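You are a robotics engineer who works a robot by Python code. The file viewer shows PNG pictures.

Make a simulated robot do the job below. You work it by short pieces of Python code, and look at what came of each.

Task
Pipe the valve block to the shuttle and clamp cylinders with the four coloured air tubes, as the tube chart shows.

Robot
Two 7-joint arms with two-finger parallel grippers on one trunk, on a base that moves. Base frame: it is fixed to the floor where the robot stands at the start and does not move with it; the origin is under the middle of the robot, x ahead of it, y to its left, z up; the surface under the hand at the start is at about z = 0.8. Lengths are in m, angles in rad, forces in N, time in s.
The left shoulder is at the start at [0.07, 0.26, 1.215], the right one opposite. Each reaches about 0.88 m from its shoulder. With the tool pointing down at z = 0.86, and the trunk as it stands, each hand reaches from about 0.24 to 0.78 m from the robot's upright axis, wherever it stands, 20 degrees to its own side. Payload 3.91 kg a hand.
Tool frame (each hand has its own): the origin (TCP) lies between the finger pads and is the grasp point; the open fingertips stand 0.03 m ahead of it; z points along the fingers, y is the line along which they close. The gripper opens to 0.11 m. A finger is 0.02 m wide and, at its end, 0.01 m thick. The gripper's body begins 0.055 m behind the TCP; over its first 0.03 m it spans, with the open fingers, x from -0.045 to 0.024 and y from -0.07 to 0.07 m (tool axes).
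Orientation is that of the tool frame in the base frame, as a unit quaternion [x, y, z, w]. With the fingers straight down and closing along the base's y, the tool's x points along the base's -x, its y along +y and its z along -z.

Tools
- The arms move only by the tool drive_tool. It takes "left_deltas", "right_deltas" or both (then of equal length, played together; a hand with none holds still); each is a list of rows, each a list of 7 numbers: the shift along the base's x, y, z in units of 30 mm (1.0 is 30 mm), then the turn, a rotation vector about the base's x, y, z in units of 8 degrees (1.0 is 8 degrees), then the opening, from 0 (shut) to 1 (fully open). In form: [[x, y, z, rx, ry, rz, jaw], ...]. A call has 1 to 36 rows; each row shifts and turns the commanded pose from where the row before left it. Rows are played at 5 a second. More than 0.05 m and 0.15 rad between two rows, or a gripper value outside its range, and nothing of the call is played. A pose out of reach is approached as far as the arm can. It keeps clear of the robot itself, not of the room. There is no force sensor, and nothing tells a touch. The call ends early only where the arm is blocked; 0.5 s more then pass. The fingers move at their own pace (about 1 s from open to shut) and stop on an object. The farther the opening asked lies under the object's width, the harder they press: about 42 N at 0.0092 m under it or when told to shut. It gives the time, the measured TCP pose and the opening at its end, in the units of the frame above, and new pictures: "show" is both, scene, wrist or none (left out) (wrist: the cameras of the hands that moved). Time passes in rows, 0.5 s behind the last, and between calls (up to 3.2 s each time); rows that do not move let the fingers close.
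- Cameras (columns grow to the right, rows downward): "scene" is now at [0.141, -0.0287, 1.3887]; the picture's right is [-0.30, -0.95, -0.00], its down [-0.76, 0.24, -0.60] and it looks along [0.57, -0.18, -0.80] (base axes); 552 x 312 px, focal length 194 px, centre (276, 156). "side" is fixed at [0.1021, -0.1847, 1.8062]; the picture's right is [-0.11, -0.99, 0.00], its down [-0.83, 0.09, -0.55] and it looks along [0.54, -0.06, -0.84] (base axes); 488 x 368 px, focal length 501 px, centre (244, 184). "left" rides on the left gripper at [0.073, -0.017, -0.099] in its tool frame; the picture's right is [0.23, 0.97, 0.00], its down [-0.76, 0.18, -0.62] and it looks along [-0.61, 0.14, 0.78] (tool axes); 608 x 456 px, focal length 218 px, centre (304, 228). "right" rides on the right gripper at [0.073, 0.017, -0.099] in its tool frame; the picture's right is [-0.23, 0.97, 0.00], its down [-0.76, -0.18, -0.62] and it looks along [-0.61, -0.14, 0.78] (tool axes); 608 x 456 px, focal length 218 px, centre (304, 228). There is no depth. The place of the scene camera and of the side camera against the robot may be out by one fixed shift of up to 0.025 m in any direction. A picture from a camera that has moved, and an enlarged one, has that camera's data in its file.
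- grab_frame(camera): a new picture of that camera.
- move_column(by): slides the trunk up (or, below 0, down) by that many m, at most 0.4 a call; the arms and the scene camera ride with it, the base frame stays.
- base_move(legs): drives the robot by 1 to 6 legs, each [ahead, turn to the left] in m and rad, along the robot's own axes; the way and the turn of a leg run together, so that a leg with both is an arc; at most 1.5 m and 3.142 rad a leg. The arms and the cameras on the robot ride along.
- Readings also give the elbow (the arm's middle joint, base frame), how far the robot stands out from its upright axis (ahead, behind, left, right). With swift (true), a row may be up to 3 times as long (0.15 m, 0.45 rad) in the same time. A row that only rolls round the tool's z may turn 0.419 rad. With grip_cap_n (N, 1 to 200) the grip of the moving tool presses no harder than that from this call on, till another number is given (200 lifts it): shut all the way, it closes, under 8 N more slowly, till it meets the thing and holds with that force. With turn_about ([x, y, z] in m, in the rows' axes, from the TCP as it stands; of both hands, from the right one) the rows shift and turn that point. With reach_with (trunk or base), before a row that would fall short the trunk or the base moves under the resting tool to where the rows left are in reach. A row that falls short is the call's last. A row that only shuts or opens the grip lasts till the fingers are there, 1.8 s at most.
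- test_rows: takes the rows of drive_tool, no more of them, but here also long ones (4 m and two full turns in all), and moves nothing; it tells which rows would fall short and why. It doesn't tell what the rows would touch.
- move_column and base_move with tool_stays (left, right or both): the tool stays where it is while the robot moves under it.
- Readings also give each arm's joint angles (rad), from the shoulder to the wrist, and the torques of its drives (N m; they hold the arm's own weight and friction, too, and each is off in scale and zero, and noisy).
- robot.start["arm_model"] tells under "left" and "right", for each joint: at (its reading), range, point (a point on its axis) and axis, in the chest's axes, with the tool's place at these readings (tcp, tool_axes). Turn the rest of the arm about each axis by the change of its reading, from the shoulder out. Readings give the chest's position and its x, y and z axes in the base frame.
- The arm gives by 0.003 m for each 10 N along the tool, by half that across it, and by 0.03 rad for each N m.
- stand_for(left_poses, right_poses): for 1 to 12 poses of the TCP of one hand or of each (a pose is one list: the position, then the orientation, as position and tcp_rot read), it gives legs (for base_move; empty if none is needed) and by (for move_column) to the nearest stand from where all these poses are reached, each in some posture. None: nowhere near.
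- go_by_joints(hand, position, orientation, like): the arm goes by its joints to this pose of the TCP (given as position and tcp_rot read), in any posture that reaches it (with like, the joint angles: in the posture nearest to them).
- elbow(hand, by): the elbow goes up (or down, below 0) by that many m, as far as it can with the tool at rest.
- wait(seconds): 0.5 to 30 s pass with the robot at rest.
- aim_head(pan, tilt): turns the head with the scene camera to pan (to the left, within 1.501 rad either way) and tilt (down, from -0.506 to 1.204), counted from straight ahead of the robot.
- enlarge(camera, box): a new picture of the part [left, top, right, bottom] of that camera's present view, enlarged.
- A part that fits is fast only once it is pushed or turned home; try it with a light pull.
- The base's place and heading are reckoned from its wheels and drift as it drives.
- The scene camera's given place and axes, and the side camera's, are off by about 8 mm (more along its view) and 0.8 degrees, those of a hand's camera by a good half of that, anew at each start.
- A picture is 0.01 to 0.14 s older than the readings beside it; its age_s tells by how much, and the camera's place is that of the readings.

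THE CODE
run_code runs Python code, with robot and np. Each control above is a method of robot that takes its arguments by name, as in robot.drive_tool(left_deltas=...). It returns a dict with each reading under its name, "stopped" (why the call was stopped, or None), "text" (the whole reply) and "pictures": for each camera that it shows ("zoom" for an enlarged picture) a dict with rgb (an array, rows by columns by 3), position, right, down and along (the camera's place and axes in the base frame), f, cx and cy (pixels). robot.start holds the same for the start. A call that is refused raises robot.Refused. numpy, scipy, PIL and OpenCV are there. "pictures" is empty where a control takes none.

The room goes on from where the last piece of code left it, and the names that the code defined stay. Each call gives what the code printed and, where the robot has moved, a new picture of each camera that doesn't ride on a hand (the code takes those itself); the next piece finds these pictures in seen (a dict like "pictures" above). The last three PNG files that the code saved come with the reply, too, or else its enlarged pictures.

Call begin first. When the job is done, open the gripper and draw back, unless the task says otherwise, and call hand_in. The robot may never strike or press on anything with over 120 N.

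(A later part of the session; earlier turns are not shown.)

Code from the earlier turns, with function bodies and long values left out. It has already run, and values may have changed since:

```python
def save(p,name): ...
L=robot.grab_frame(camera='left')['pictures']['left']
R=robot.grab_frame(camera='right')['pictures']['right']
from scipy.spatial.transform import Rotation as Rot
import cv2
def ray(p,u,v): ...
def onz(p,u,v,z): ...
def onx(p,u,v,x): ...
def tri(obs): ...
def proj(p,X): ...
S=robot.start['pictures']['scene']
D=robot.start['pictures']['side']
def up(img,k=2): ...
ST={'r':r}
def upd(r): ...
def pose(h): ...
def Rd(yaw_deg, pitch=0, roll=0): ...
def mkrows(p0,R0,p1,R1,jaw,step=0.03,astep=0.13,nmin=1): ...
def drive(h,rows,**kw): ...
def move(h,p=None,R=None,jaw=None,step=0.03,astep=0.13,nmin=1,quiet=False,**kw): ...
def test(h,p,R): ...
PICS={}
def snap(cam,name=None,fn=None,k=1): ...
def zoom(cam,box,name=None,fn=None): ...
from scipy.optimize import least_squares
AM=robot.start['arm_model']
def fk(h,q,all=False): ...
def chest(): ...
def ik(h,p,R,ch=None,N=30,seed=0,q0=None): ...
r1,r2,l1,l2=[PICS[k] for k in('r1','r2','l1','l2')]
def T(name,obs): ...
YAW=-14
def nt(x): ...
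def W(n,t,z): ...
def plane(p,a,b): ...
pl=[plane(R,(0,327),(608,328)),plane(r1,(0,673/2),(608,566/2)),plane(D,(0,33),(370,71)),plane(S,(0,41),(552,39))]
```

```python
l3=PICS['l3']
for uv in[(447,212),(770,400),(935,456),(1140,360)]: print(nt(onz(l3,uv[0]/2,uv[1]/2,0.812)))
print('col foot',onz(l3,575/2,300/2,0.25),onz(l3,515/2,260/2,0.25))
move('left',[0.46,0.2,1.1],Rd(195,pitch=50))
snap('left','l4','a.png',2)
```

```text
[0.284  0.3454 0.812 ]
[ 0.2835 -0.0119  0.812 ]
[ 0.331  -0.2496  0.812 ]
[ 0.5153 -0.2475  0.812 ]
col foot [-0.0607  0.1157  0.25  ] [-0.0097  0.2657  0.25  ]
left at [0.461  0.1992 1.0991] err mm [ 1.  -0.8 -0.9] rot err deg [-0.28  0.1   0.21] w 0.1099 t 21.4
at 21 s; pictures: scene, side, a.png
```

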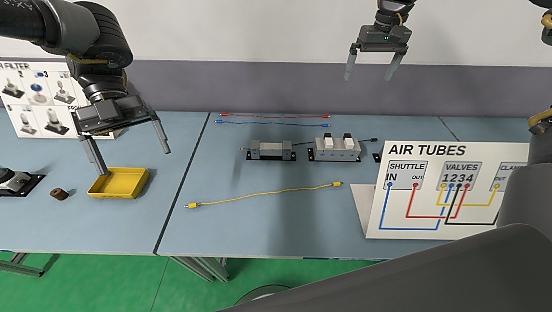

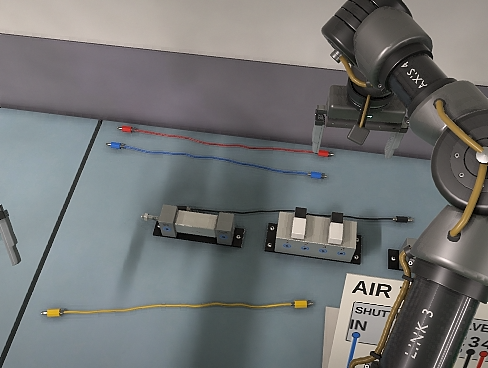

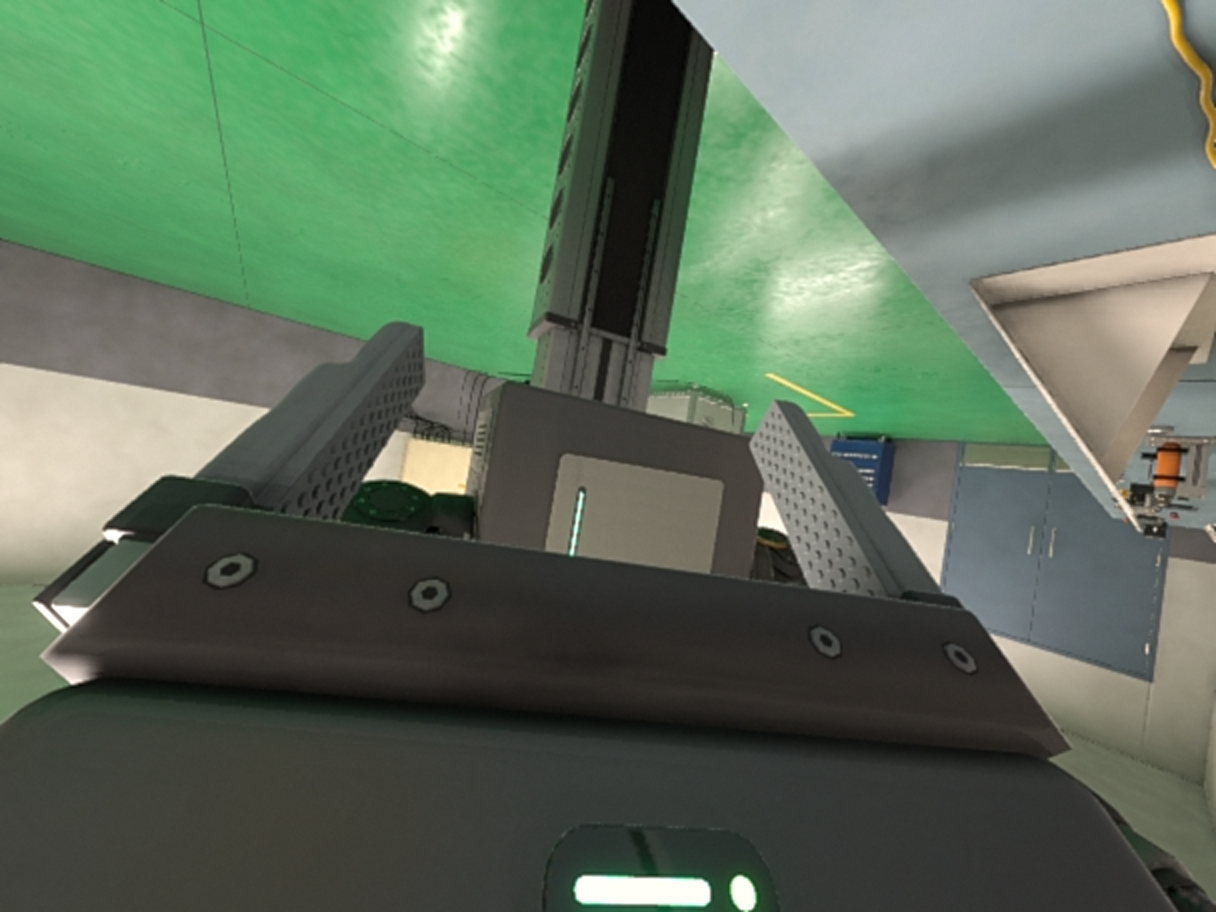

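```python
def rodr(a,th):
    K=np.array([[0,-a[2],a[1]],[a[2],0,-a[0]],[-a[1],a[0],0]]);return np.eye(3)+np.sin(th)*K+(1-np.cos(th))*K@K
MD={h:dict(ax=np.array(AM[h]['axis'])/np.linalg.norm(AM[h]['axis'],axis=1)[:,None],pt=np.array(AM[h]['point']),at=np.array(AM[h]['at']),rg=np.array(AM[h]['range']),tcp=np.array(AM[h]['tcp']),Rt=np.array(AM[h]['tool_axes']).T) for h in AM}
def fkJ(h,q):
    m=MD[h];R=np.eye(3);t=np.zeros(3);pts=np.zeros((7,3));ax=np.zeros((7,3))
    for i in range(7):
        p=m['pt'][i];pts[i]=R@p+t;ax[i]=R@m['ax'][i]
        Ri=rodr(m['ax'][i],q[i]-m['at'][i]);t=R@(p-Ri@p)+t;R=R@Ri
    P=R@m['tcp']+t
    return P,R@m['Rt'],pts,np.vstack([np.cross(ax,P-pts).T,ax.T])
def ik1(h,pl,Rl,q,it=40,free7=True):
    rg=MD[h]['rg'].copy()
    if free7: rg[6]=[-20,20]
    for k in range(it):
        P,Rt,pts,J=fkJ(h,q);e=np.r_[pl-P,0.3*cv2.Rodrigues(Rl@Rt.T)[0].ravel()]
        if np.linalg.norm(e)<3e-4: return q,pts
        J[3:]*=0.3
        dq=J.T@np.linalg.solve(J@J.T+1e-4*np.eye(6),e);dq*=min(1,0.5/np.abs(dq).max())
        q=np.clip(q+dq,rg[:,0],rg[:,1])
    return None,None
def fam(h,pl,Rm,N=80,sep=0.3):
    rng=np.random.default_rng(1);rg=MD[h]['rg'];out=[]
    for k in range(N):
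        q,pts=ik1(h,np.array(pl),Rm.as_matrix(),rng.uniform(rg[:,0],rg[:,1]))
        if q is None: continue
        q[6]=(q[6]+np.pi)%(2*np.pi)-np.pi
        if any(np.abs(q[:6]-o[0][:6]).max()<sep for o in out): continue
        out.append((q,np.min(np.minimum(q-rg[:,0],rg[:,1]-q)[:6]),pts[3]))
    return sorted(out,key=lambda o:(np.sign(o[0][2]),o[0][1]))
for h,pl in(('left',[0.48,0.2,-0.36]),('right',[0.48,-0.15,-0.36]),('right',[0.48,-0.38,-0.36])):
    print(h,pl)
    for q,m,e in fam(h,pl,Rd(0),N=150):
        s=1 if h=='left' else -1
        yr=sorted(np.degrees([(-3-q[6])*s,(3-q[6])*s]))
        print(np.round(q,2),'m',round(m,2),'elb',np.round(e,2),'yaw',np.round(yr))
```

```text
left [0.48, 0.2, -0.36]
[ 1.86  0.29 -2.47  1.9  -0.72  0.03  3.06] m 0.09 elb [0.43 0.35 0.08] yaw [-347.   -4.]
[ 1.63  0.46 -2.03  1.86 -1.14 -0.07  2.95] m 0.32 elb [0.42 0.4  0.01] yaw [-341.    3.]
[ 1.39  0.51 -1.63  1.82 -1.47 -0.19  2.87] m 0.0 elb [ 0.41  0.42 -0.06] yaw [-337.    7.]
right [0.48, -0.15, -0.36]
[ 1.9   0.1  -2.57  1.87 -0.57  0.08 -3.07] m 0.0 elb [ 0.44 -0.28  0.1 ] yaw [-348.   -4.]
[ 1.66  0.32 -2.08  1.83 -1.08 -0.04  3.05] m 0.39 elb [ 0.44 -0.35  0.02] yaw [  3. 347.]
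[ 1.4   0.39 -1.64  1.78 -1.47 -0.19  2.96] m 0.0 elb [ 0.43 -0.37 -0.06] yaw [ -2. 341.]
right [0.48, -0.38, -0.36]
[ 1.77  0.82 -2.28  1.83 -0.99 -0.01  2.53] m 0.29 elb [ 0.34 -0.52  0.03] yaw [-27. 317.]
[ 1.57  0.9  -1.93  1.8  -1.22 -0.08  2.46] m 0.24 elb [ 0.33 -0.54 -0.01] yaw [-31. 313.]
[ 1.3   0.92 -1.49  1.77 -1.47 -0.18  2.4 ] m 0.0 elb [ 0.32 -0.54 -0.06] yaw [-34. 309.]
[ 1.49 -0.35  1.8   1.79  1.34 -0.13 -3.  ] m 0.05 elb [ 0.43 -0.16 -0.04] yaw [-344.    0.]
[ 1.75 -0.23  2.24  1.83  0.92  0.02 -3.12] m 0.17 elb [ 0.44 -0.2   0.05] yaw [-350.   -7.]
[ 1.9  -0.07  2.57  1.86  0.56  0.09  3.05] m 0.0 elb [ 0.44 -0.25  0.1 ] yaw [  3. 347.]
[-1.15  2.57  0.32  1.86 -0.52  0.1   2.68] m 0.0 elb [ 0.38 -0.46  0.1 ] yaw [-18. 325.]
at 21 s; pictures: none, as the robot has not moved
```

```python
move('left',[0.46,0.25,1.12],Rd(180))
robot.aim_head(pan=-0.25,tilt=0.85)
z=zoom('scene',[150,215,400,312],fn='a.png')
S2=snap('scene')
for uv in[(225,280),(200,280),(315,260),(265,286)]: print(uv,nt(onz(S2,*uv,0.0)),nt(onz(S2,*uv,0.25)))
```

```text
left at [0.4605 0.2488 1.1216] err mm [ 0.5 -1.2  1.6] rot err deg [ 0.57 -0.46  0.11] w 0.1099 t 23.5
(225, 280) [0.3654 0.323  0.    ] [0.3269 0.2672 0.25  ]
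(200, 280) [0.3663 0.4763 0.    ] [0.3277 0.3932 0.25  ]
(315, 260) [ 0.4729 -0.2445  0.    ] [ 0.4152 -0.1987  0.25  ]
(265, 286) [0.333  0.0766 0.    ] [0.3003 0.065  0.25  ]
at 24 s; pictures: scene, side, a.png
```

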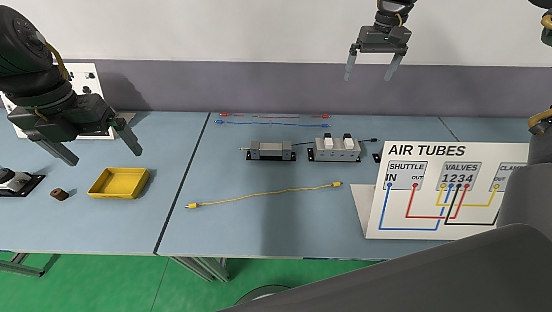

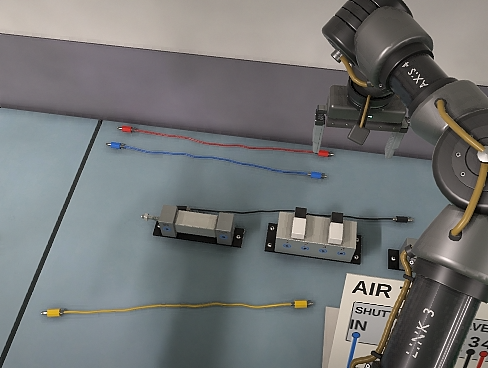

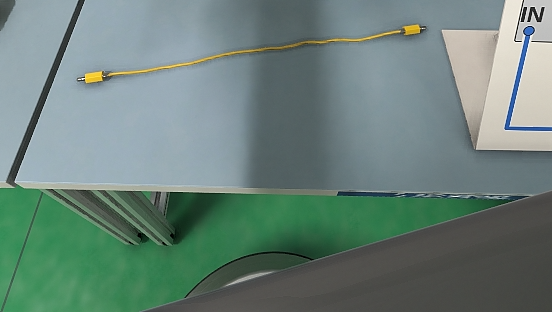

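```python
move('right',[0.50,-0.42,1.17],Rd(60))
move('right',[0.46,-0.40,1.17],Rd(150))
upd(robot.move_column(by=0.12))
tg=W(0.13,-0.17,0);a=np.arctan2(tg[1],tg[0]);d=np.hypot(tg[0],tg[1])
print(a,d)
r=upd(robot.base_move(legs=[[0,float(a)],[float(d),0],[0,float(np.radians(-14)-a)]]));print(r['text'])
```

```text
right at [ 0.4993 -0.4186  1.1684] err mm [-0.7  1.4 -1.6] rot err deg [-0.24 -0.27  0.  ] w 0.11 t 26.9
right at [ 0.4604 -0.4002  1.1717] err mm [ 0.4 -0.2  1.7] rot err deg [-0.06 -0.22  0.23] w 0.11 t 29.9
-1.1622957909733285 0.21400934559032697
time: 39.4
left_position: [0.5947, -0.0664, 1.2402]
left_tcp_rot: [0.993, -0.117, 0.003, -0.003]
left_width: 0.1099
left_joint angles: [2.374, 0.559, -2.164, 2.063, -1.159, 0.524, -0.155]
left_joint torques: [23.37, -5.03, 8.89, -4.68, -0.23, -0.1, -0.09]
left_elbow: [0.4979, 0.1526, 1.5628]
right_position: [0.4396, -0.6984, 1.2908]
right_tcp_rot: [0.928, -0.372, 0.001, 0.002]
right_width: 0.11
right_joint angles: [-0.463, 2.442, 0.546, 1.897, -1.187, 0.67, -0.143]
right_joint torques: [19.65, 11.68, 4.26, -1.53, -0.02, 0.0, 0.27]
right_elbow: [0.1932, -0.7292, 1.5903]
trunk travel left (down, up): [-0.845, 0.095]
robot x, y, heading: [0.0884, -0.2021, -0.242]
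stands out: [0.561, 0.284, 0.518, 0.574]
chest position: [0.0881, -0.1996, 1.3337]
chest axes: [[0.9715, -0.2371, -0.0003], [0.2371, 0.9715, -0.0006], [0.0004, 0.0005, 1.0]]
head pan, tilt: [-0.251, 0.852]
at 39 s; pictures: scene, side
```

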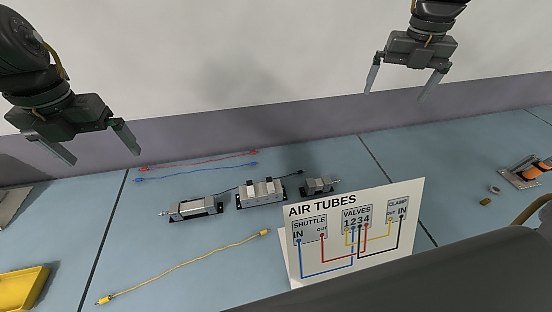

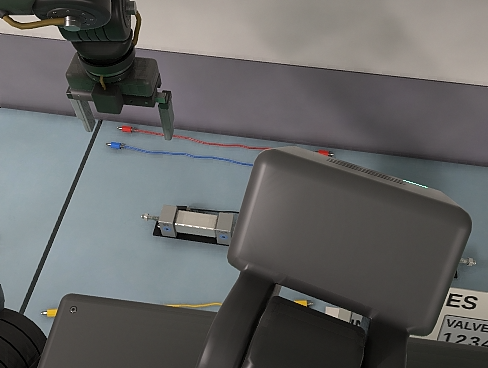

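```python
upd(robot.aim_head(pan=0,tilt=0.9))
def RB(yaw,pitch=0,roll=0): return Rd(YAW+yaw,pitch,roll)
def mv(h,p=None,R=None,**kw):
    r=move(h,None if p is None else W(*p),R,quiet=True,**kw)
    p1,R1=pose(h)
    s=[l for l in r['text'].split('\n') if 'out of reach' in l or 'blocked' in l]
    print(h,'nt',nt(p1),'' if p is None else 'err %s'%np.round((nt(p1)-p)*1000,1),'' if R is None else 'rerr %s'%np.round(np.degrees((R1*R.inv()).as_rotvec()),2),'w',r[h+'_width'],'q',np.round(r[h+'_joint angles'],2),*s)
    return r
mv('right',[0.60,-0.50,1.29],RB(180))
upd(robot.move_column(by=-0.1))
mv('left',[0.50,0.1,1.05],RB(180,-30))
mv('left',[0.50,0.02,0.95],RB(180,-50))
p=snap('left','l5','a.png',2)
uv=proj(p,W(0.6155,-0.0454,0.845));print(uv)
zoom('left',[uv[0]-50,uv[1]-38,uv[0]+51,uv[1]+38],fn='b.png')
```

```text
right nt [ 0.6004 -0.4995  1.2905] err [0.4 0.5 0.5] rerr [-0.23  0.03  0.33] w 0.11 q [-0.56  2.5   0.76  1.96 -1.19  0.66 -0.45]
left nt [0.5415 0.0877 1.0909] err [ 41.5 -12.3  40.9] rerr [ 3.4  12.78  0.01] w 0.1099 q [ 2.47  0.58 -2.35  2.51 -0.94 -0.    0.15] left hand out of reach, approached as far as the arm can: row 3 (row 3: joint 4 at its end (1 is at the shoulder); short by 0.006 m and 0.017 rad)
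left nt [0.5402 0.0888 1.0878] err [ 40.2  68.8 137.8] rerr [ 7.79 31.91  0.12] w 0.1099 q [ 2.56  0.47 -2.55  2.51 -0.74 -0.05  0.13] left hand out of reach, approached as far as the arm can: row 1 (row 1: joint 3, 4 at its end (1 is at the shoulder); short by 0.024 m and 0.087 rad)
[386.3675 139.339 ]
at 46 s; pictures: scene, side, a.png, b.png
```

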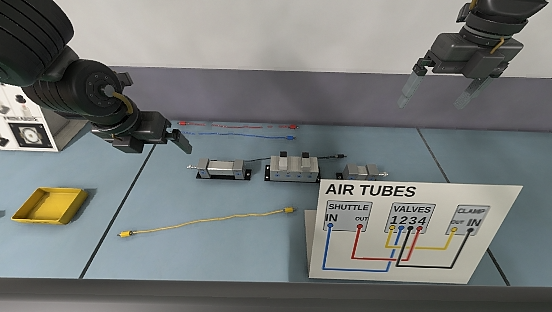

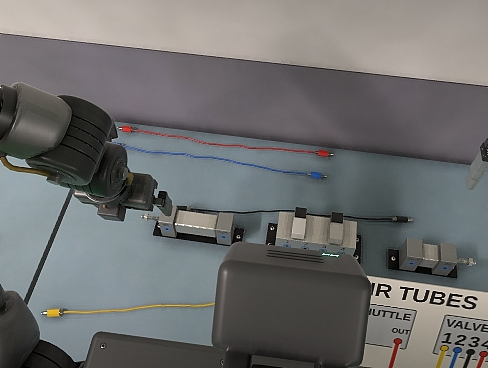

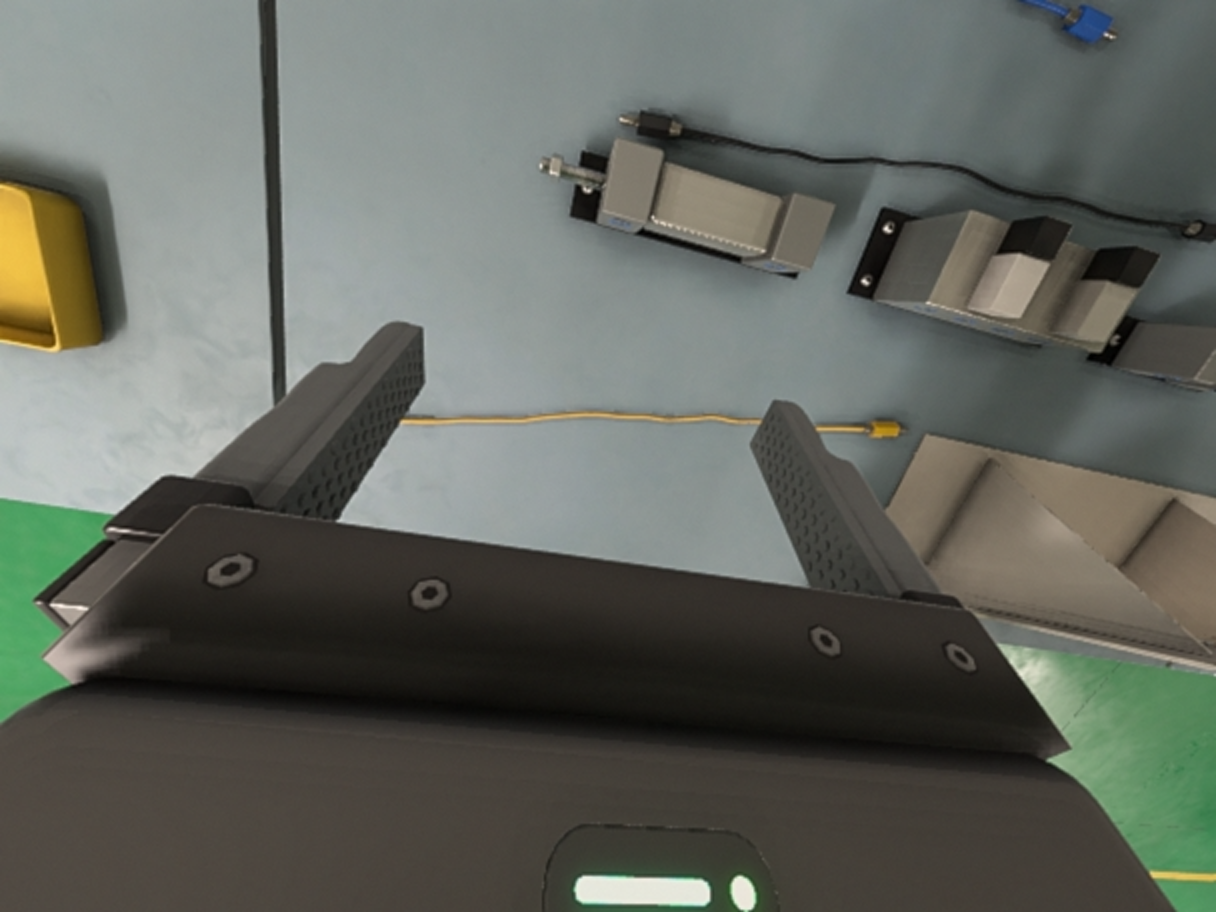

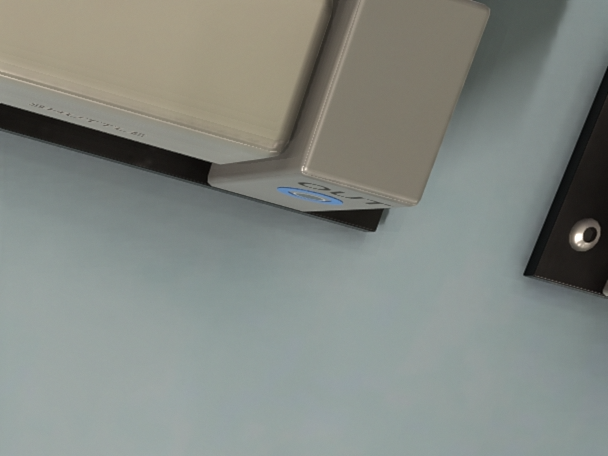

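```python
mv('left',[0.52,0.15,1.03],RB(230))
mv('left',[0.53,0.15,0.93],RB(315))
p=snap('left','l6','a.png',2)
def zat(cam,X,p=None,k=6,name=None,fn=None):
    if p is None: p=snap(cam)
    uv=proj(p,X);H,Wd=p['rgb'].shape[:2];w=Wd/k;hh=H/k
    l=int(np.clip(round(uv[0]-w/2),0,Wd-w-1));t=int(np.clip(round(uv[1]-hh/2),0,H-hh-1))
    return zoom(cam,[l,t,l+round(w),t+round(hh)],name,fn)
z=zat('left',W(0.6155,0.087,0.845),p,fn='b.png')
print({k:v for k,v in z.items() if k!='rgb'})
```

```text
left nt [0.5213 0.1515 1.03  ] err [ 1.3  1.5 -0. ] rerr [0.04 0.25 0.25] w 0.1099 q [ 2.2   0.84 -2.22  2.37 -1.18  0.18  0.73]
left nt [0.5301 0.1469 0.9296] err [ 0.1 -3.1 -0.4] rerr [ 0.01  0.26 -0.33] w 0.1099 q [ 1.87  0.82 -2.21  2.26 -1.12 -0.09  2.12]
{'position': array([0.4972, 0.0707, 1.0283]), 'right': array([ 0.7204,  0.6935, -0.0027]), 'down': array([ 0.5458, -0.5646,  0.6192]), 'along': array([ 0.4279, -0.4476, -0.7852]), 'f': 1304.8, 'cx': 337.0, 'cy': 78.0, 'age_s': 0.023, 'tool': (array([0.5499, 0.0143, 0.9296]), Rotation.from_matrix(array([[-0.51  ,  0.8601, -0.0045],
                            [ 0.8601,  0.51  ,  0.0002],
                            [ 0.0025, -0.0037, -1.    ]]))), 'cam': 'left'}
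at 51 s; pictures: scene, side, a.png, b.png
```

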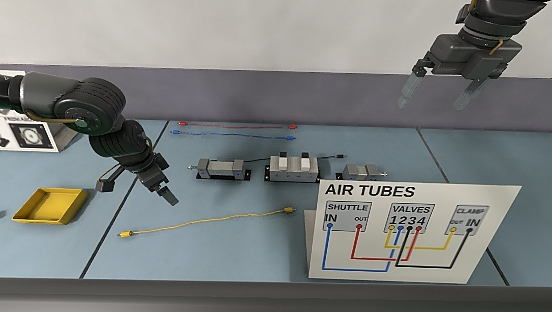

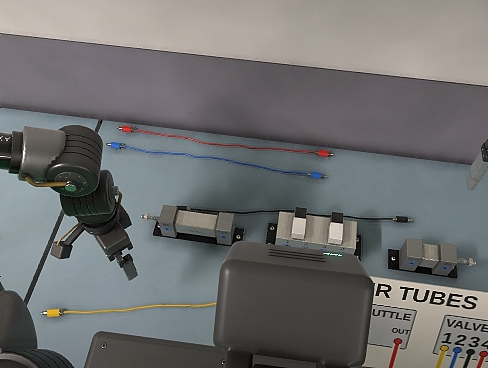

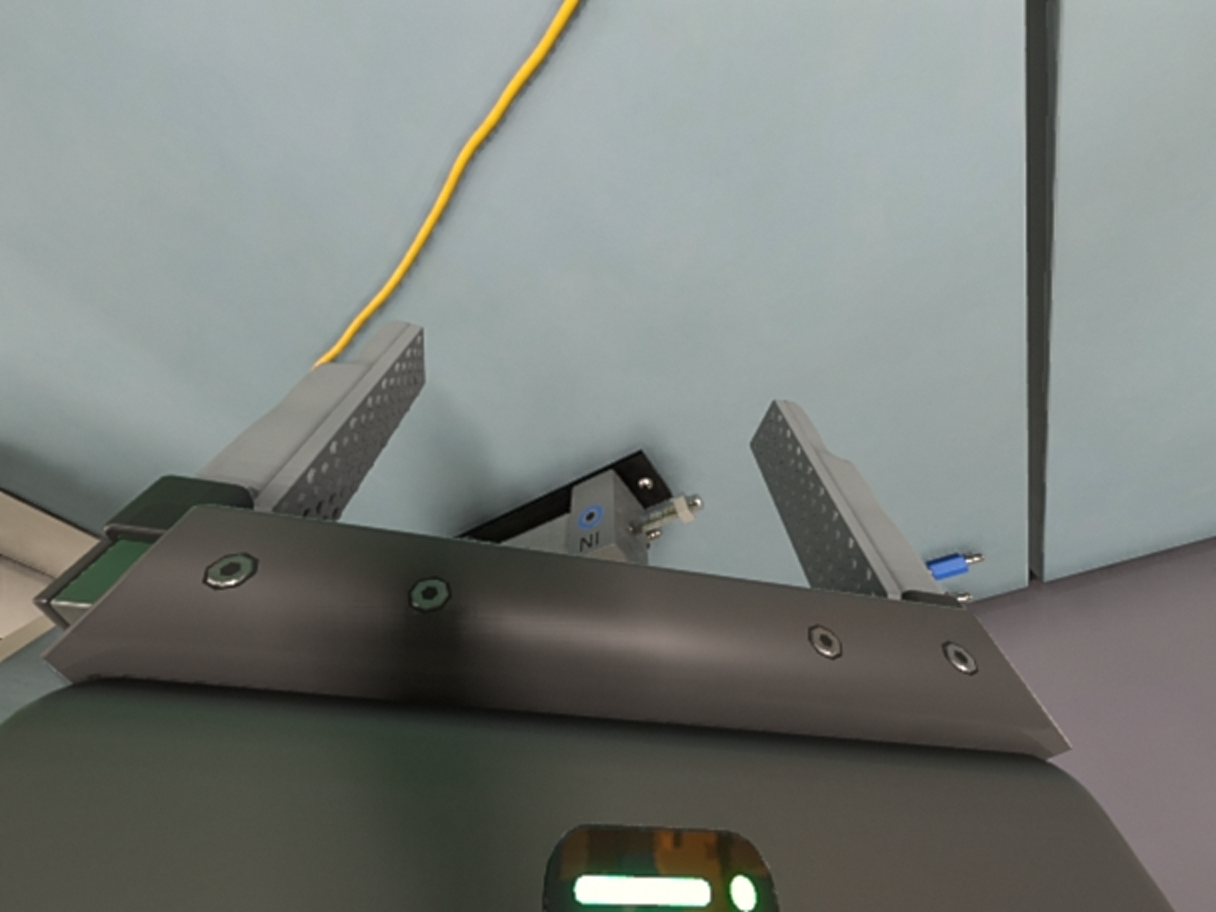

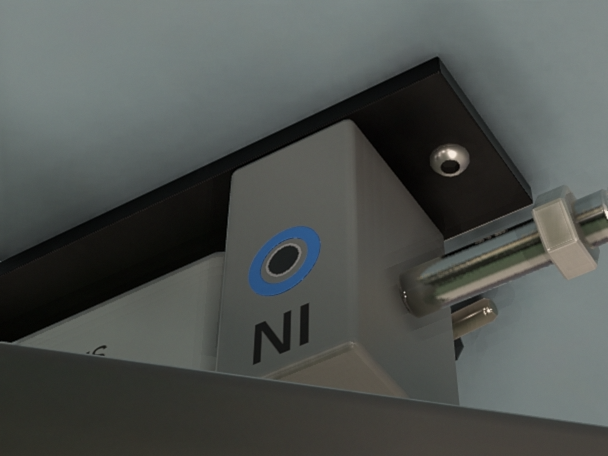

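```python
PORT={'shIN':W(0.62,0.087,0.845),'shOUT':W(0.618,-0.045,0.845),'p1':W(0.62,-0.187,0.845),'p2':W(0.62,-0.222,0.845),'p3':W(0.62,-0.257,0.845),'p4':W(0.62,-0.292,0.845),'clOUT':W(0.62,-0.445,0.845),'clIN':W(0.62,-0.52,0.845)}
def rings(p,minarea=150):
    im=p['rgb'].astype(np.float32);b=(im[...,2]-im[...,0])/(im.sum(2)/3+10)
    m=(b>0.55).astype(np.uint8);m=cv2.morphologyEx(m,cv2.MORPH_CLOSE,np.ones((3,3),np.uint8))
    cs,hi=cv2.findContours(m,cv2.RETR_CCOMP,cv2.CHAIN_APPROX_NONE);out=[]
    if hi is None: return out
    for c,h_ in zip(cs,hi[0]):
        if h_[3]!=-1 or h_[2]==-1 or cv2.contourArea(c)<minarea: continue
        e=cv2.fitEllipse(c);A=np.pi*e[1][0]*e[1][1]/4
        if abs(A/cv2.contourArea(c)-1)>0.04: continue
        out.append((np.array(e[0])+0.5,e,c[:,0,:]+0.5))
    return out
OBS=[]
def look(h,names=None,show=None):
    p=snap(h);got=[]
    for n_ in (names or PORT):
        uv=proj(p,PORT[n_])
        if not(8<uv[0]<600 and 8<uv[1]<300) or (PORT[n_]-p['position'])@p['along']<0.03: continue
        z=zat(h,PORT[n_],p);e=proj(z,PORT[n_]);rs=rings(z)
        if not rs: continue
        c=min(rs,key=lambda r:np.linalg.norm(r[0]-e));dist=np.linalg.norm(PORT[n_]-p['position'])
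        mm=np.linalg.norm(c[0]-e)/z['f']*dist*1000
        if mm>13: continue
        OBS.append(dict(h=h,n=n_,z=z,uv=c[0],ell=c[1],cont=c[2]));got.append('%s:%.1f'%(n_,mm))
    print('  saw',got)
    if show: save(p,show)
    return p
look('left')
for P_,R_ in[([0.56,0.06,0.94],RB(325)),([0.55,-0.03,0.96],RB(320,10)),([0.55,-0.10,0.96],RB(300,0)),([0.52,0.02,0.94],RB(270))]:
    mv('left',P_,R_);look('left',show='a.png')
```

```text
saw ['shIN:8.1']
left nt [0.5591 0.0627 0.939 ] err [-0.9  2.7 -1. ] rerr [0.14 0.31 0.07] w 0.1099 q [ 1.85  0.56 -2.12  2.18 -1.11 -0.02  2.5 ]
  saw ['shIN:11.2', 'shOUT:4.7']
left nt [ 0.5518 -0.0302  0.9623] err [ 1.8 -0.2  2.3] rerr [-0.01 -0.16  0.06] w 0.1099 q [ 1.85  0.39 -2.02  2.28 -1.07 -0.17  2.69]
  saw ['shOUT:1.6', 'p1:3.0', 'p2:4.3', 'p3:7.5']
left nt [ 0.5499 -0.1002  0.9582] err [-0.1 -0.2 -1.8] rerr [ 0.11 -0.23  0.1 ] w 0.1099 q [ 1.86  0.13 -1.99  2.06 -1.11  0.07  2.41]
  saw ['shOUT:0.6', 'p1:4.2', 'p2:3.7', 'p3:5.7']
left nt [0.5198 0.0196 0.9409] err [-0.2 -0.4  0.9] rerr [-0.16  0.02 -0.22] w 0.1099 q [ 1.85  0.44 -2.11  2.31 -1.09 -0.08  1.78]
  saw ['shIN:9.6']
at 57 s; pictures: scene, side, a.png
```

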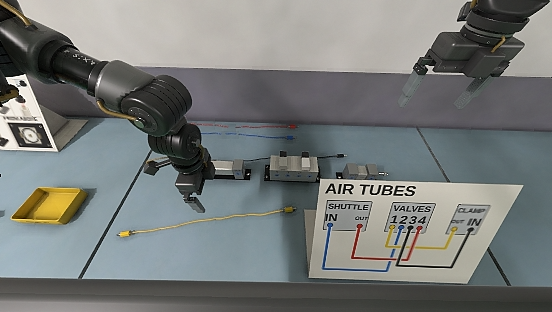

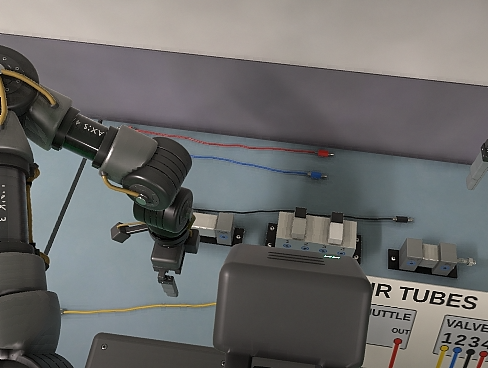

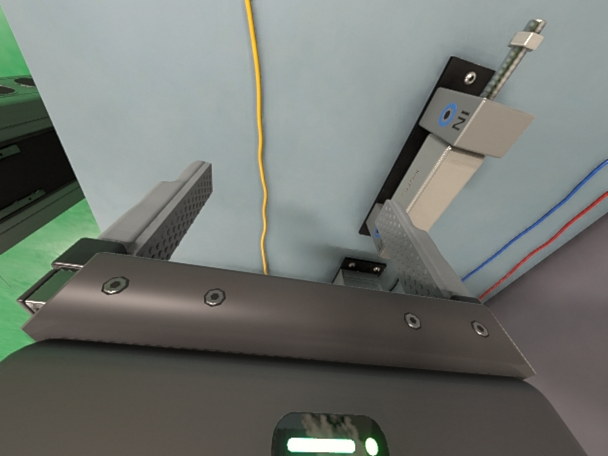

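```python
PORT['shIN']=W(0.62,0.097,0.845)
for P_,R_ in[([0.52,0.0,0.96],RB(180)),([0.52,-0.02,0.95],RB(90)),([0.54,-0.07,0.97],RB(50)),([0.54,0.05,0.93],RB(45)),([0.55,-0.08,0.97],RB(25))]:
    mv('left',P_,R_);look('left',show='a.png')
mv('right',[0.66,-0.48,1.12],RB(180))
p=snap('right','r3','b.png',2)
```

```text
left nt [ 0.5191 -0.0004  0.9601] err [-0.9 -0.4  0.1] rerr [ 0.19 -0.37 -0.01] w 0.1099 q [ 1.9   0.38 -2.08  2.32 -1.09 -0.03  0.28]
  saw []
left nt [ 0.5219 -0.0194  0.9488] err [ 1.9  0.6 -1.2] rerr [ 0.39 -0.13  0.03] w 0.1099 q [ 1.87  0.32 -2.07  2.28 -1.09 -0.03 -1.26]
  saw []
left nt [ 0.5391 -0.0721  0.9708] err [-0.9 -2.1  0.8] rerr [-0.18  0.18  0.  ] w 0.1099 q [ 1.9   0.2  -2.02  2.15 -1.08  0.07 -1.95]
  saw ['shOUT:9.6', 'p1:5.3']
left nt [0.5381 0.0511 0.93  ] err [-1.9  1.1 -0. ] rerr [-0.03  0.11  0.21] w 0.1099 q [ 1.84  0.52 -2.17  2.24 -1.06 -0.08 -2.3 ]
  saw []
left nt [ 0.553  -0.0789  0.969 ] err [ 3.   1.1 -1. ] rerr [0.23 0.02 0.14] w 0.1099 q [ 1.91  0.18 -2.04  2.09 -1.06  0.1  -2.42]
  saw ['shOUT:6.6', 'p1:1.1', 'p2:7.9']
right nt [ 0.6612 -0.4807  1.119 ] err [ 1.2 -0.7 -1. ] rerr [-0.1   0.13  0.11] w 0.11 q [-0.83  2.56  0.83  1.79 -1.17  0.52 -0.48]
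at 69 s; pictures: scene, side, a.png, b.png
```

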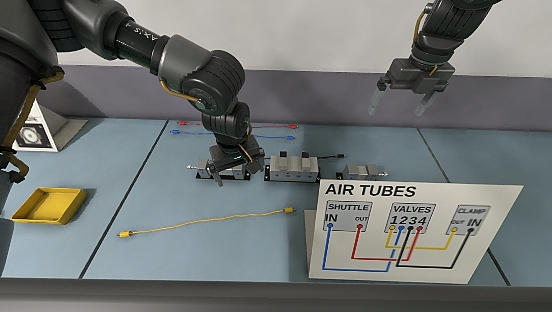

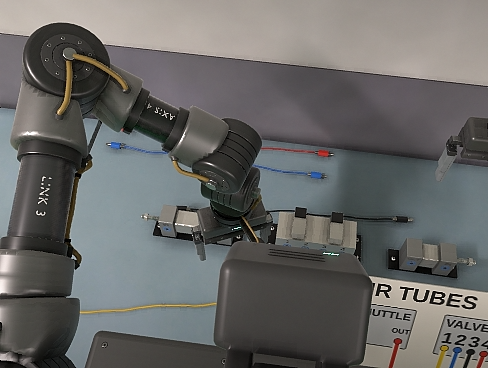

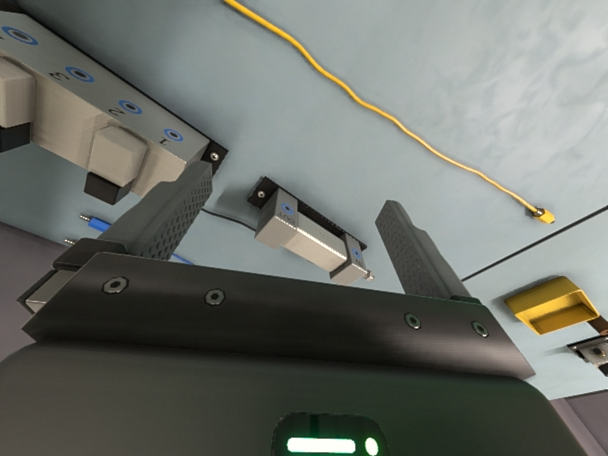

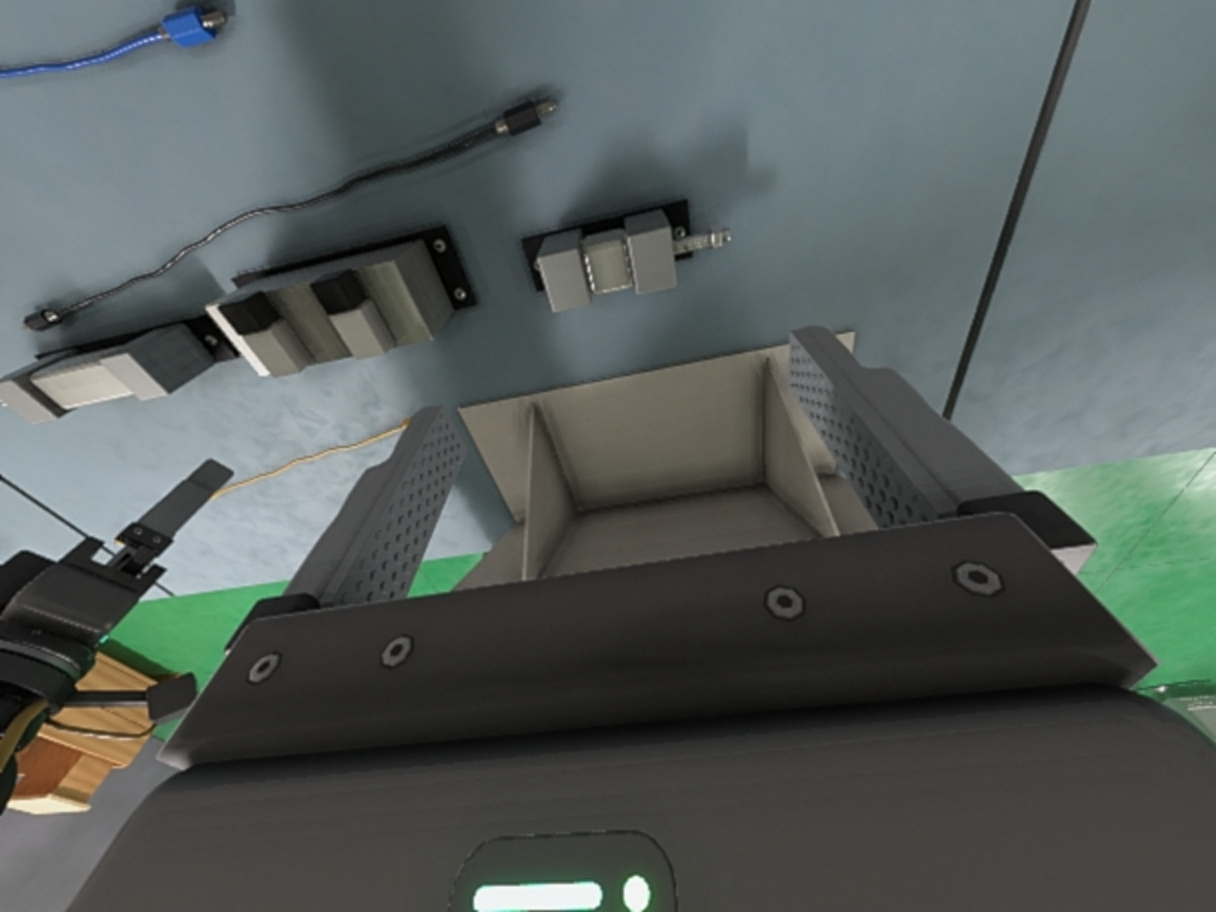

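```python
CAL={'left':np.zeros(7),'right':np.zeros(7)}
def cor(p,c=None):
    h=p.get('cam')
    if h not in CAL: return p
    if c is None:c=CAL[h]
    M=np.array([p['right'],p['down'],p['along']]).T
    U,_,Vt=np.linalg.svd(M);M=U@Vt
    M2=M@cv2.Rodrigues(np.array(c[3:6],float))[0]
    q=dict(p);q.update(position=p['position']+M@c[:3],right=M2[:,0],down=M2[:,1],along=M2[:,2],f=p['f']*(1+c[6]));q['cam']='cor';return q
def bundle(verbose=True,obs=None):
    obs=obs or OBS
    names=[n for n in PORT if sum(o['n']==n for o in obs)>=2]
    def res(x,pr=True):
        c={'left':x[:7],'right':x[7:14]};X={n:x[14+3*i:17+3*i] for i,n in enumerate(names)};out=[]
        for o in obs:
            if o['n'] not in X: continue
            p=cor(o['z'],c[o['h']]);d=(X[o['n']]-p['position'])@p['along']
            out+=list((proj(p,X[o['n']])-o['uv'])/p['f']*d*1000)
        if pr: out+=list(0.5*x[:14]/np.tile([.004]*3+[.01]*3+[.002],2))
        return np.array(out)
    x0=np.r_[CAL['left'],CAL['right'],np.concatenate([PORT[n] for n in names])]
    s=least_squares(res,x0,loss='soft_l1',f_scale=1.0,x_scale=0.001);x=s.x
    CAL['left']=x[:7];CAL['right']=x[7:14]
    sd=np.sqrt(np.diag(np.linalg.inv(s.jac.T@s.jac)))*0.5
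    for i,n in enumerate(names): PORT[n]=x[14+3*i:17+3*i];print(n,nt(PORT[n]),'sd',np.round(sd[14+3*i:17+3*i]*1000,1))
    for h in CAL: print(h,np.round(CAL[h][:3]*1000,1),np.round(np.degrees(CAL[h][3:6]),2),round(CAL[h][6],4))
    r=res(x,False).reshape(-1,2);print('rms',r.std())
    if verbose:
        for o,e in zip([o for o in obs if o['n'] in names],r): print(o['h'][0],o['n'],np.round(e,2),end='; ')
bundle()
```

```text
shIN [0.6274 0.0766 0.8424] sd [1.1 0.8 3.1]
shOUT [ 0.6229 -0.0471  0.8449] sd [0.5 0.5 2.5]
p1 [ 0.6203 -0.1837  0.844 ] sd [0.9 0.8 2.7]
p2 [ 0.6184 -0.2208  0.8453] sd [1.  1.2 2.9]
p3 [ 0.6182 -0.2599  0.8446] sd [1.5 4.5 4.1]
left [3.1 1.4 4.4] [-0.14 -0.25  0.43] -0.0001
right [ 0.  0. -0.] [-0.  0. -0.] -0.0
rms 0.39122574911974517
l shIN [0.44 0.54]; l shIN [-0.34 -0.54]; l shOUT [ 0.14 -1.01]; l shOUT [-0.61  0.38]; l p1 [-0.12 -0.06]; l p2 [-0.29 -0.1 ]; l p3 [-0.17 -0.11]; l shOUT [0.34 0.18]; l p1 [0.36 0.02]; l p2 [ 0.23 -0.17]; l p3 [0.21 0.07]; l shIN [-0.04 -0.03]; l shOUT [ 0.63 -0.11]; l p1 [0.68 0.04]; l shOUT [-0.46  0.53]; l p1 [-0.87  0.02]; l p2 [-0.15  0.16];
at 69 s; pictures: none, as the robot has not moved
```

```python
mv('left',[0.56,0.0,1.0],RB(120))
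mv('left',[0.56,0.0,1.0],RB(230))
mv('left',[0.58,-0.02,1.0],RB(270,45))
look('left');p=snap('left','l7','a.png',2)
mv('left',[0.50,-0.04,1.02],RB(285,50))
look('left');p=snap('left','l8','b.png',2)
```

```text
left nt [ 0.5579 -0.0004  0.9985] err [-2.1 -0.4 -1.5] rerr [ 0.09 -0.07 -0.31] w 0.1099 q [ 1.96  0.42 -2.01  2.2  -1.15  0.13 -0.89]
left nt [0.5603 0.0001 1.0021] err [0.3 0.1 2.1] rerr [0.04 0.25 0.  ] w 0.1099 q [ 1.92  0.44 -1.96  2.19 -1.2   0.13  1.01]
left nt [ 0.58   -0.0194  0.9989] err [ 0.   0.6 -1.1] rerr [ 0.39  0.04 -0.01] w 0.1099 q [ 1.6   0.91 -1.79  2.12 -0.66  0.19  1.24]
  saw ['shOUT:11.9']
left nt [ 0.5041 -0.037   1.0191] err [ 4.1  3.  -0.9] rerr [-0.12 -0.33 -0.76] w 0.1099 q [ 1.58  1.   -1.81  2.51 -0.53 -0.26  1.52] left hand out of reach, approached as far as the arm can: row 3 (row 3: joint 4 at its end (1 is at the shoulder); short by 0.006 m and 0.017 rad)
  saw ['p1:8.0', 'p2:7.8', 'p3:7.5', 'p4:9.5']
at 79 s; pictures: scene, side, a.png, b.png
```

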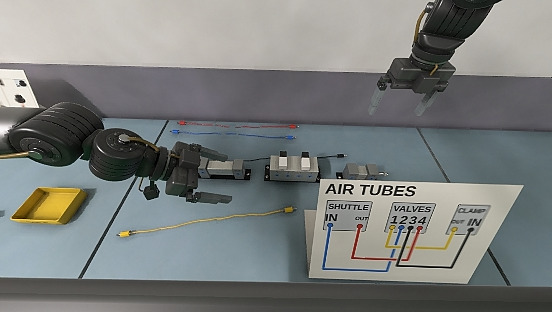

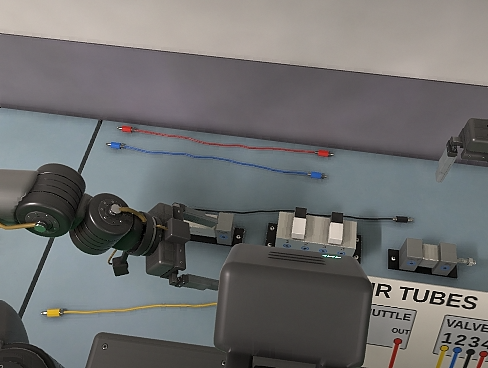

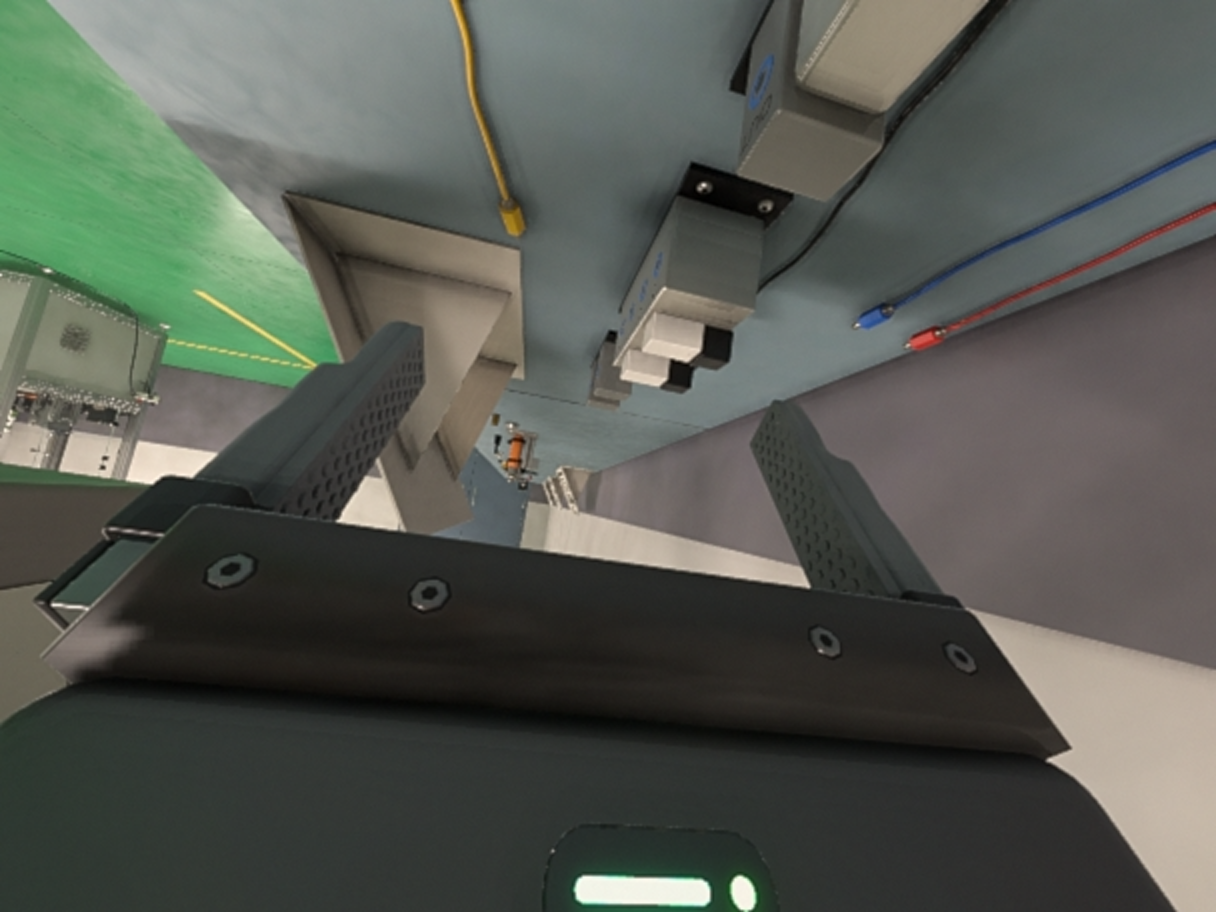

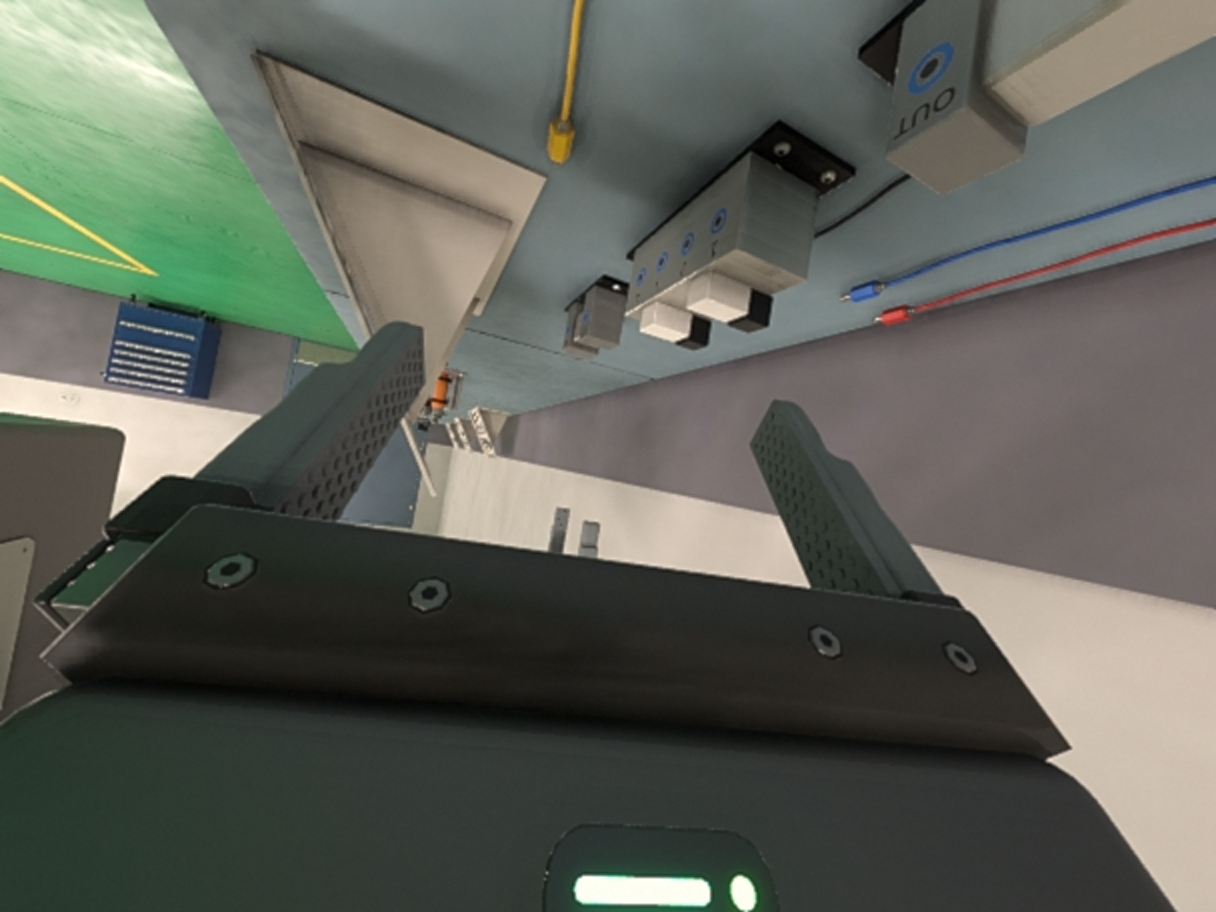

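```python
bundle(False)
l7,l8=cor(PICS['l7']),cor(PICS['l8']);S3=snap('scene')
T('base near-left',[(l7,285/2,193/2),(l8,256/2,51/2)])
T('base far-left',[(l7,520/2,250/2),(l8,547/2,177/2)])
T('top-left',[(l8,434/2,496/2),(S3,321,179)])
T('top-right',[(l7,472/2,519/2),(S3,523,185)])
T('top-right',[(l7,472/2,519/2),(S3,523,185),(D,488,290)][:2])
T('screw',[(l7,703/2,187/2),(l8,782/2,149/2)])
T('valve plate corner',[(l7,692/2,163/2),(l8,780/2,121/2)])
T('valve top front-left',[(l7,664/2,287/2),(l8,737/2,248/2)])
T('solenoid top front-left',[(l7,643/2,350/2),(l8,687/2,308/2)])
T('shuttle top front',[(l7,738/2,172/2),(l8,887/2,157/2)])
T('yelR',[(l7,513/2,220/2),(l8,560/2,143/2)])
T('blueR',[(l7,874/2,316/2),(l8,866/2,291/2)])
T('redR',[(l7,927/2,339/2),(l8,895/2,316/2)])
```

```text
shIN [0.6274 0.0765 0.8397] sd [1.1 0.8 1.6]
shOUT [ 0.6231 -0.0472  0.8423] sd [0.4 0.4 0.8]
p1 [ 0.62   -0.1835  0.842 ] sd [0.7 0.7 1.4]
p2 [ 0.6185 -0.2207  0.8428] sd [0.8 1.1 1.6]
p3 [ 0.6183 -0.26    0.8419] sd [1.  2.6 2.2]
left [ 2.8 -0.1  6.6] [-0.1  -0.2   0.46] -0.0003
right [-0.  0. -0.] [ 0. -0.  0.] -0.0
rms 0.3570819022443537
base near-left [ 0.249  -0.3397  0.8036] nt [ 0.3238 -0.2694  0.8036] res mm [0.6 0.6]
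base far-left [ 0.4312 -0.3901  0.8024] nt [ 0.5128 -0.2742  0.8024] res mm [0.2 0.2]
top-left [ 0.402  -0.3707  1.069 ] nt [ 0.4798 -0.2625  1.069 ] res mm [10.4 10.4]
top-right [ 0.2978 -0.7542  1.0679] nt [ 0.4714 -0.6598  1.0679] res mm [8.2 8.2]
top-right [ 0.2978 -0.7542  1.0679] nt [ 0.4714 -0.6598  1.0679] res mm [8.2 8.2]
screw [ 0.5792 -0.2925  0.8097] nt [ 0.6327 -0.1437  0.8097] res mm [0.3 0.3]
valve plate corner [ 0.5704 -0.2819  0.8029] nt [ 0.6216 -0.1355  0.8029] res mm [0. 0.]
valve top front-left [ 0.564  -0.303   0.8721] nt [ 0.6205 -0.1575  0.8721] res mm [0.1 0.1]
solenoid top front-left [ 0.5535 -0.3601  0.8929] nt [ 0.6241 -0.2155  0.8929] res mm [0.6 0.6]
shuttle top front [ 0.5903 -0.21    0.8707] nt [ 0.6235 -0.061   0.8707] res mm [0.5 0.5]
yelR [ 0.4408 -0.3419  0.808 ] nt [ 0.5104 -0.2251  0.808 ] res mm [0.4 0.4]
blueR [ 0.7463 -0.4237  0.8115] nt [ 0.8266 -0.2306  0.8115] res mm [0. 0.]
redR [ 0.814  -0.4632  0.8082] nt [ 0.9019 -0.2525  0.8082] res mm [0.4 0.4]
at 79 s; pictures: none, as the robot has not moved
```

```python
mv('left',[0.56,0.12,1.02],RB(270,10))
mv('left',[0.60,0.22,1.02],RB(200))
upd(robot.move_column(by=0.15))
mv('right',[0.60,-0.52,1.27],RB(180))
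c,C=chest();p0,R0=pose('right')
sols=fam('right',C.T@(p0-c),Rot.from_matrix(C.T@R0.as_matrix()),N=80)
for q,m,e in sols: print(np.round(q,2),round(m,2),nt(C@e+c))
```

```text
left nt [0.5611 0.1193 1.018 ] err [ 1.1 -0.7 -2. ] rerr [-0.22  0.62  0.25] w 0.1099 q [ 1.97  0.9  -1.96  2.2  -1.19  0.21  1.3 ]
left nt [0.5989 0.2194 1.0215] err [-1.1 -0.6  1.5] rerr [-0.2  -0.58 -0.38] w 0.1099 q [ 2.06  0.93 -2.12  1.98 -1.32  0.19 -0.23]
right nt [ 0.5983 -0.519   1.271 ] err [-1.7  1.   1. ] rerr [-0.01 -0.11  0.11] w 0.11 q [-0.72  2.4   0.8   2.02 -1.2   0.47 -0.44]
[ 2.53  0.65 -2.57  2.04 -0.99  0.51 -0.4 ] 0.0 [ 0.4046 -0.6473  1.6248]
[ 2.23  0.84 -2.    2.   -1.47  0.42 -0.47] 0.0 [ 0.4313 -0.6933  1.5411]
[ 2.54 -0.17  2.57  2.06  0.53  0.56 -0.12] 0.0 [ 0.4376 -0.3833  1.6797]
[-0.92  2.3   1.15  2.   -1.47  0.42 -0.47] 0.0 [ 0.4313 -0.6933  1.541 ]
[-0.7   2.4   0.77  2.03 -1.17  0.48 -0.43] 0.16 [ 0.4131 -0.6696  1.5946]
[-0.57  2.54  0.47  2.04 -0.88  0.53 -0.39] 0.02 [ 0.4007 -0.6325  1.6401]
at 86 s; pictures: scene, side
```

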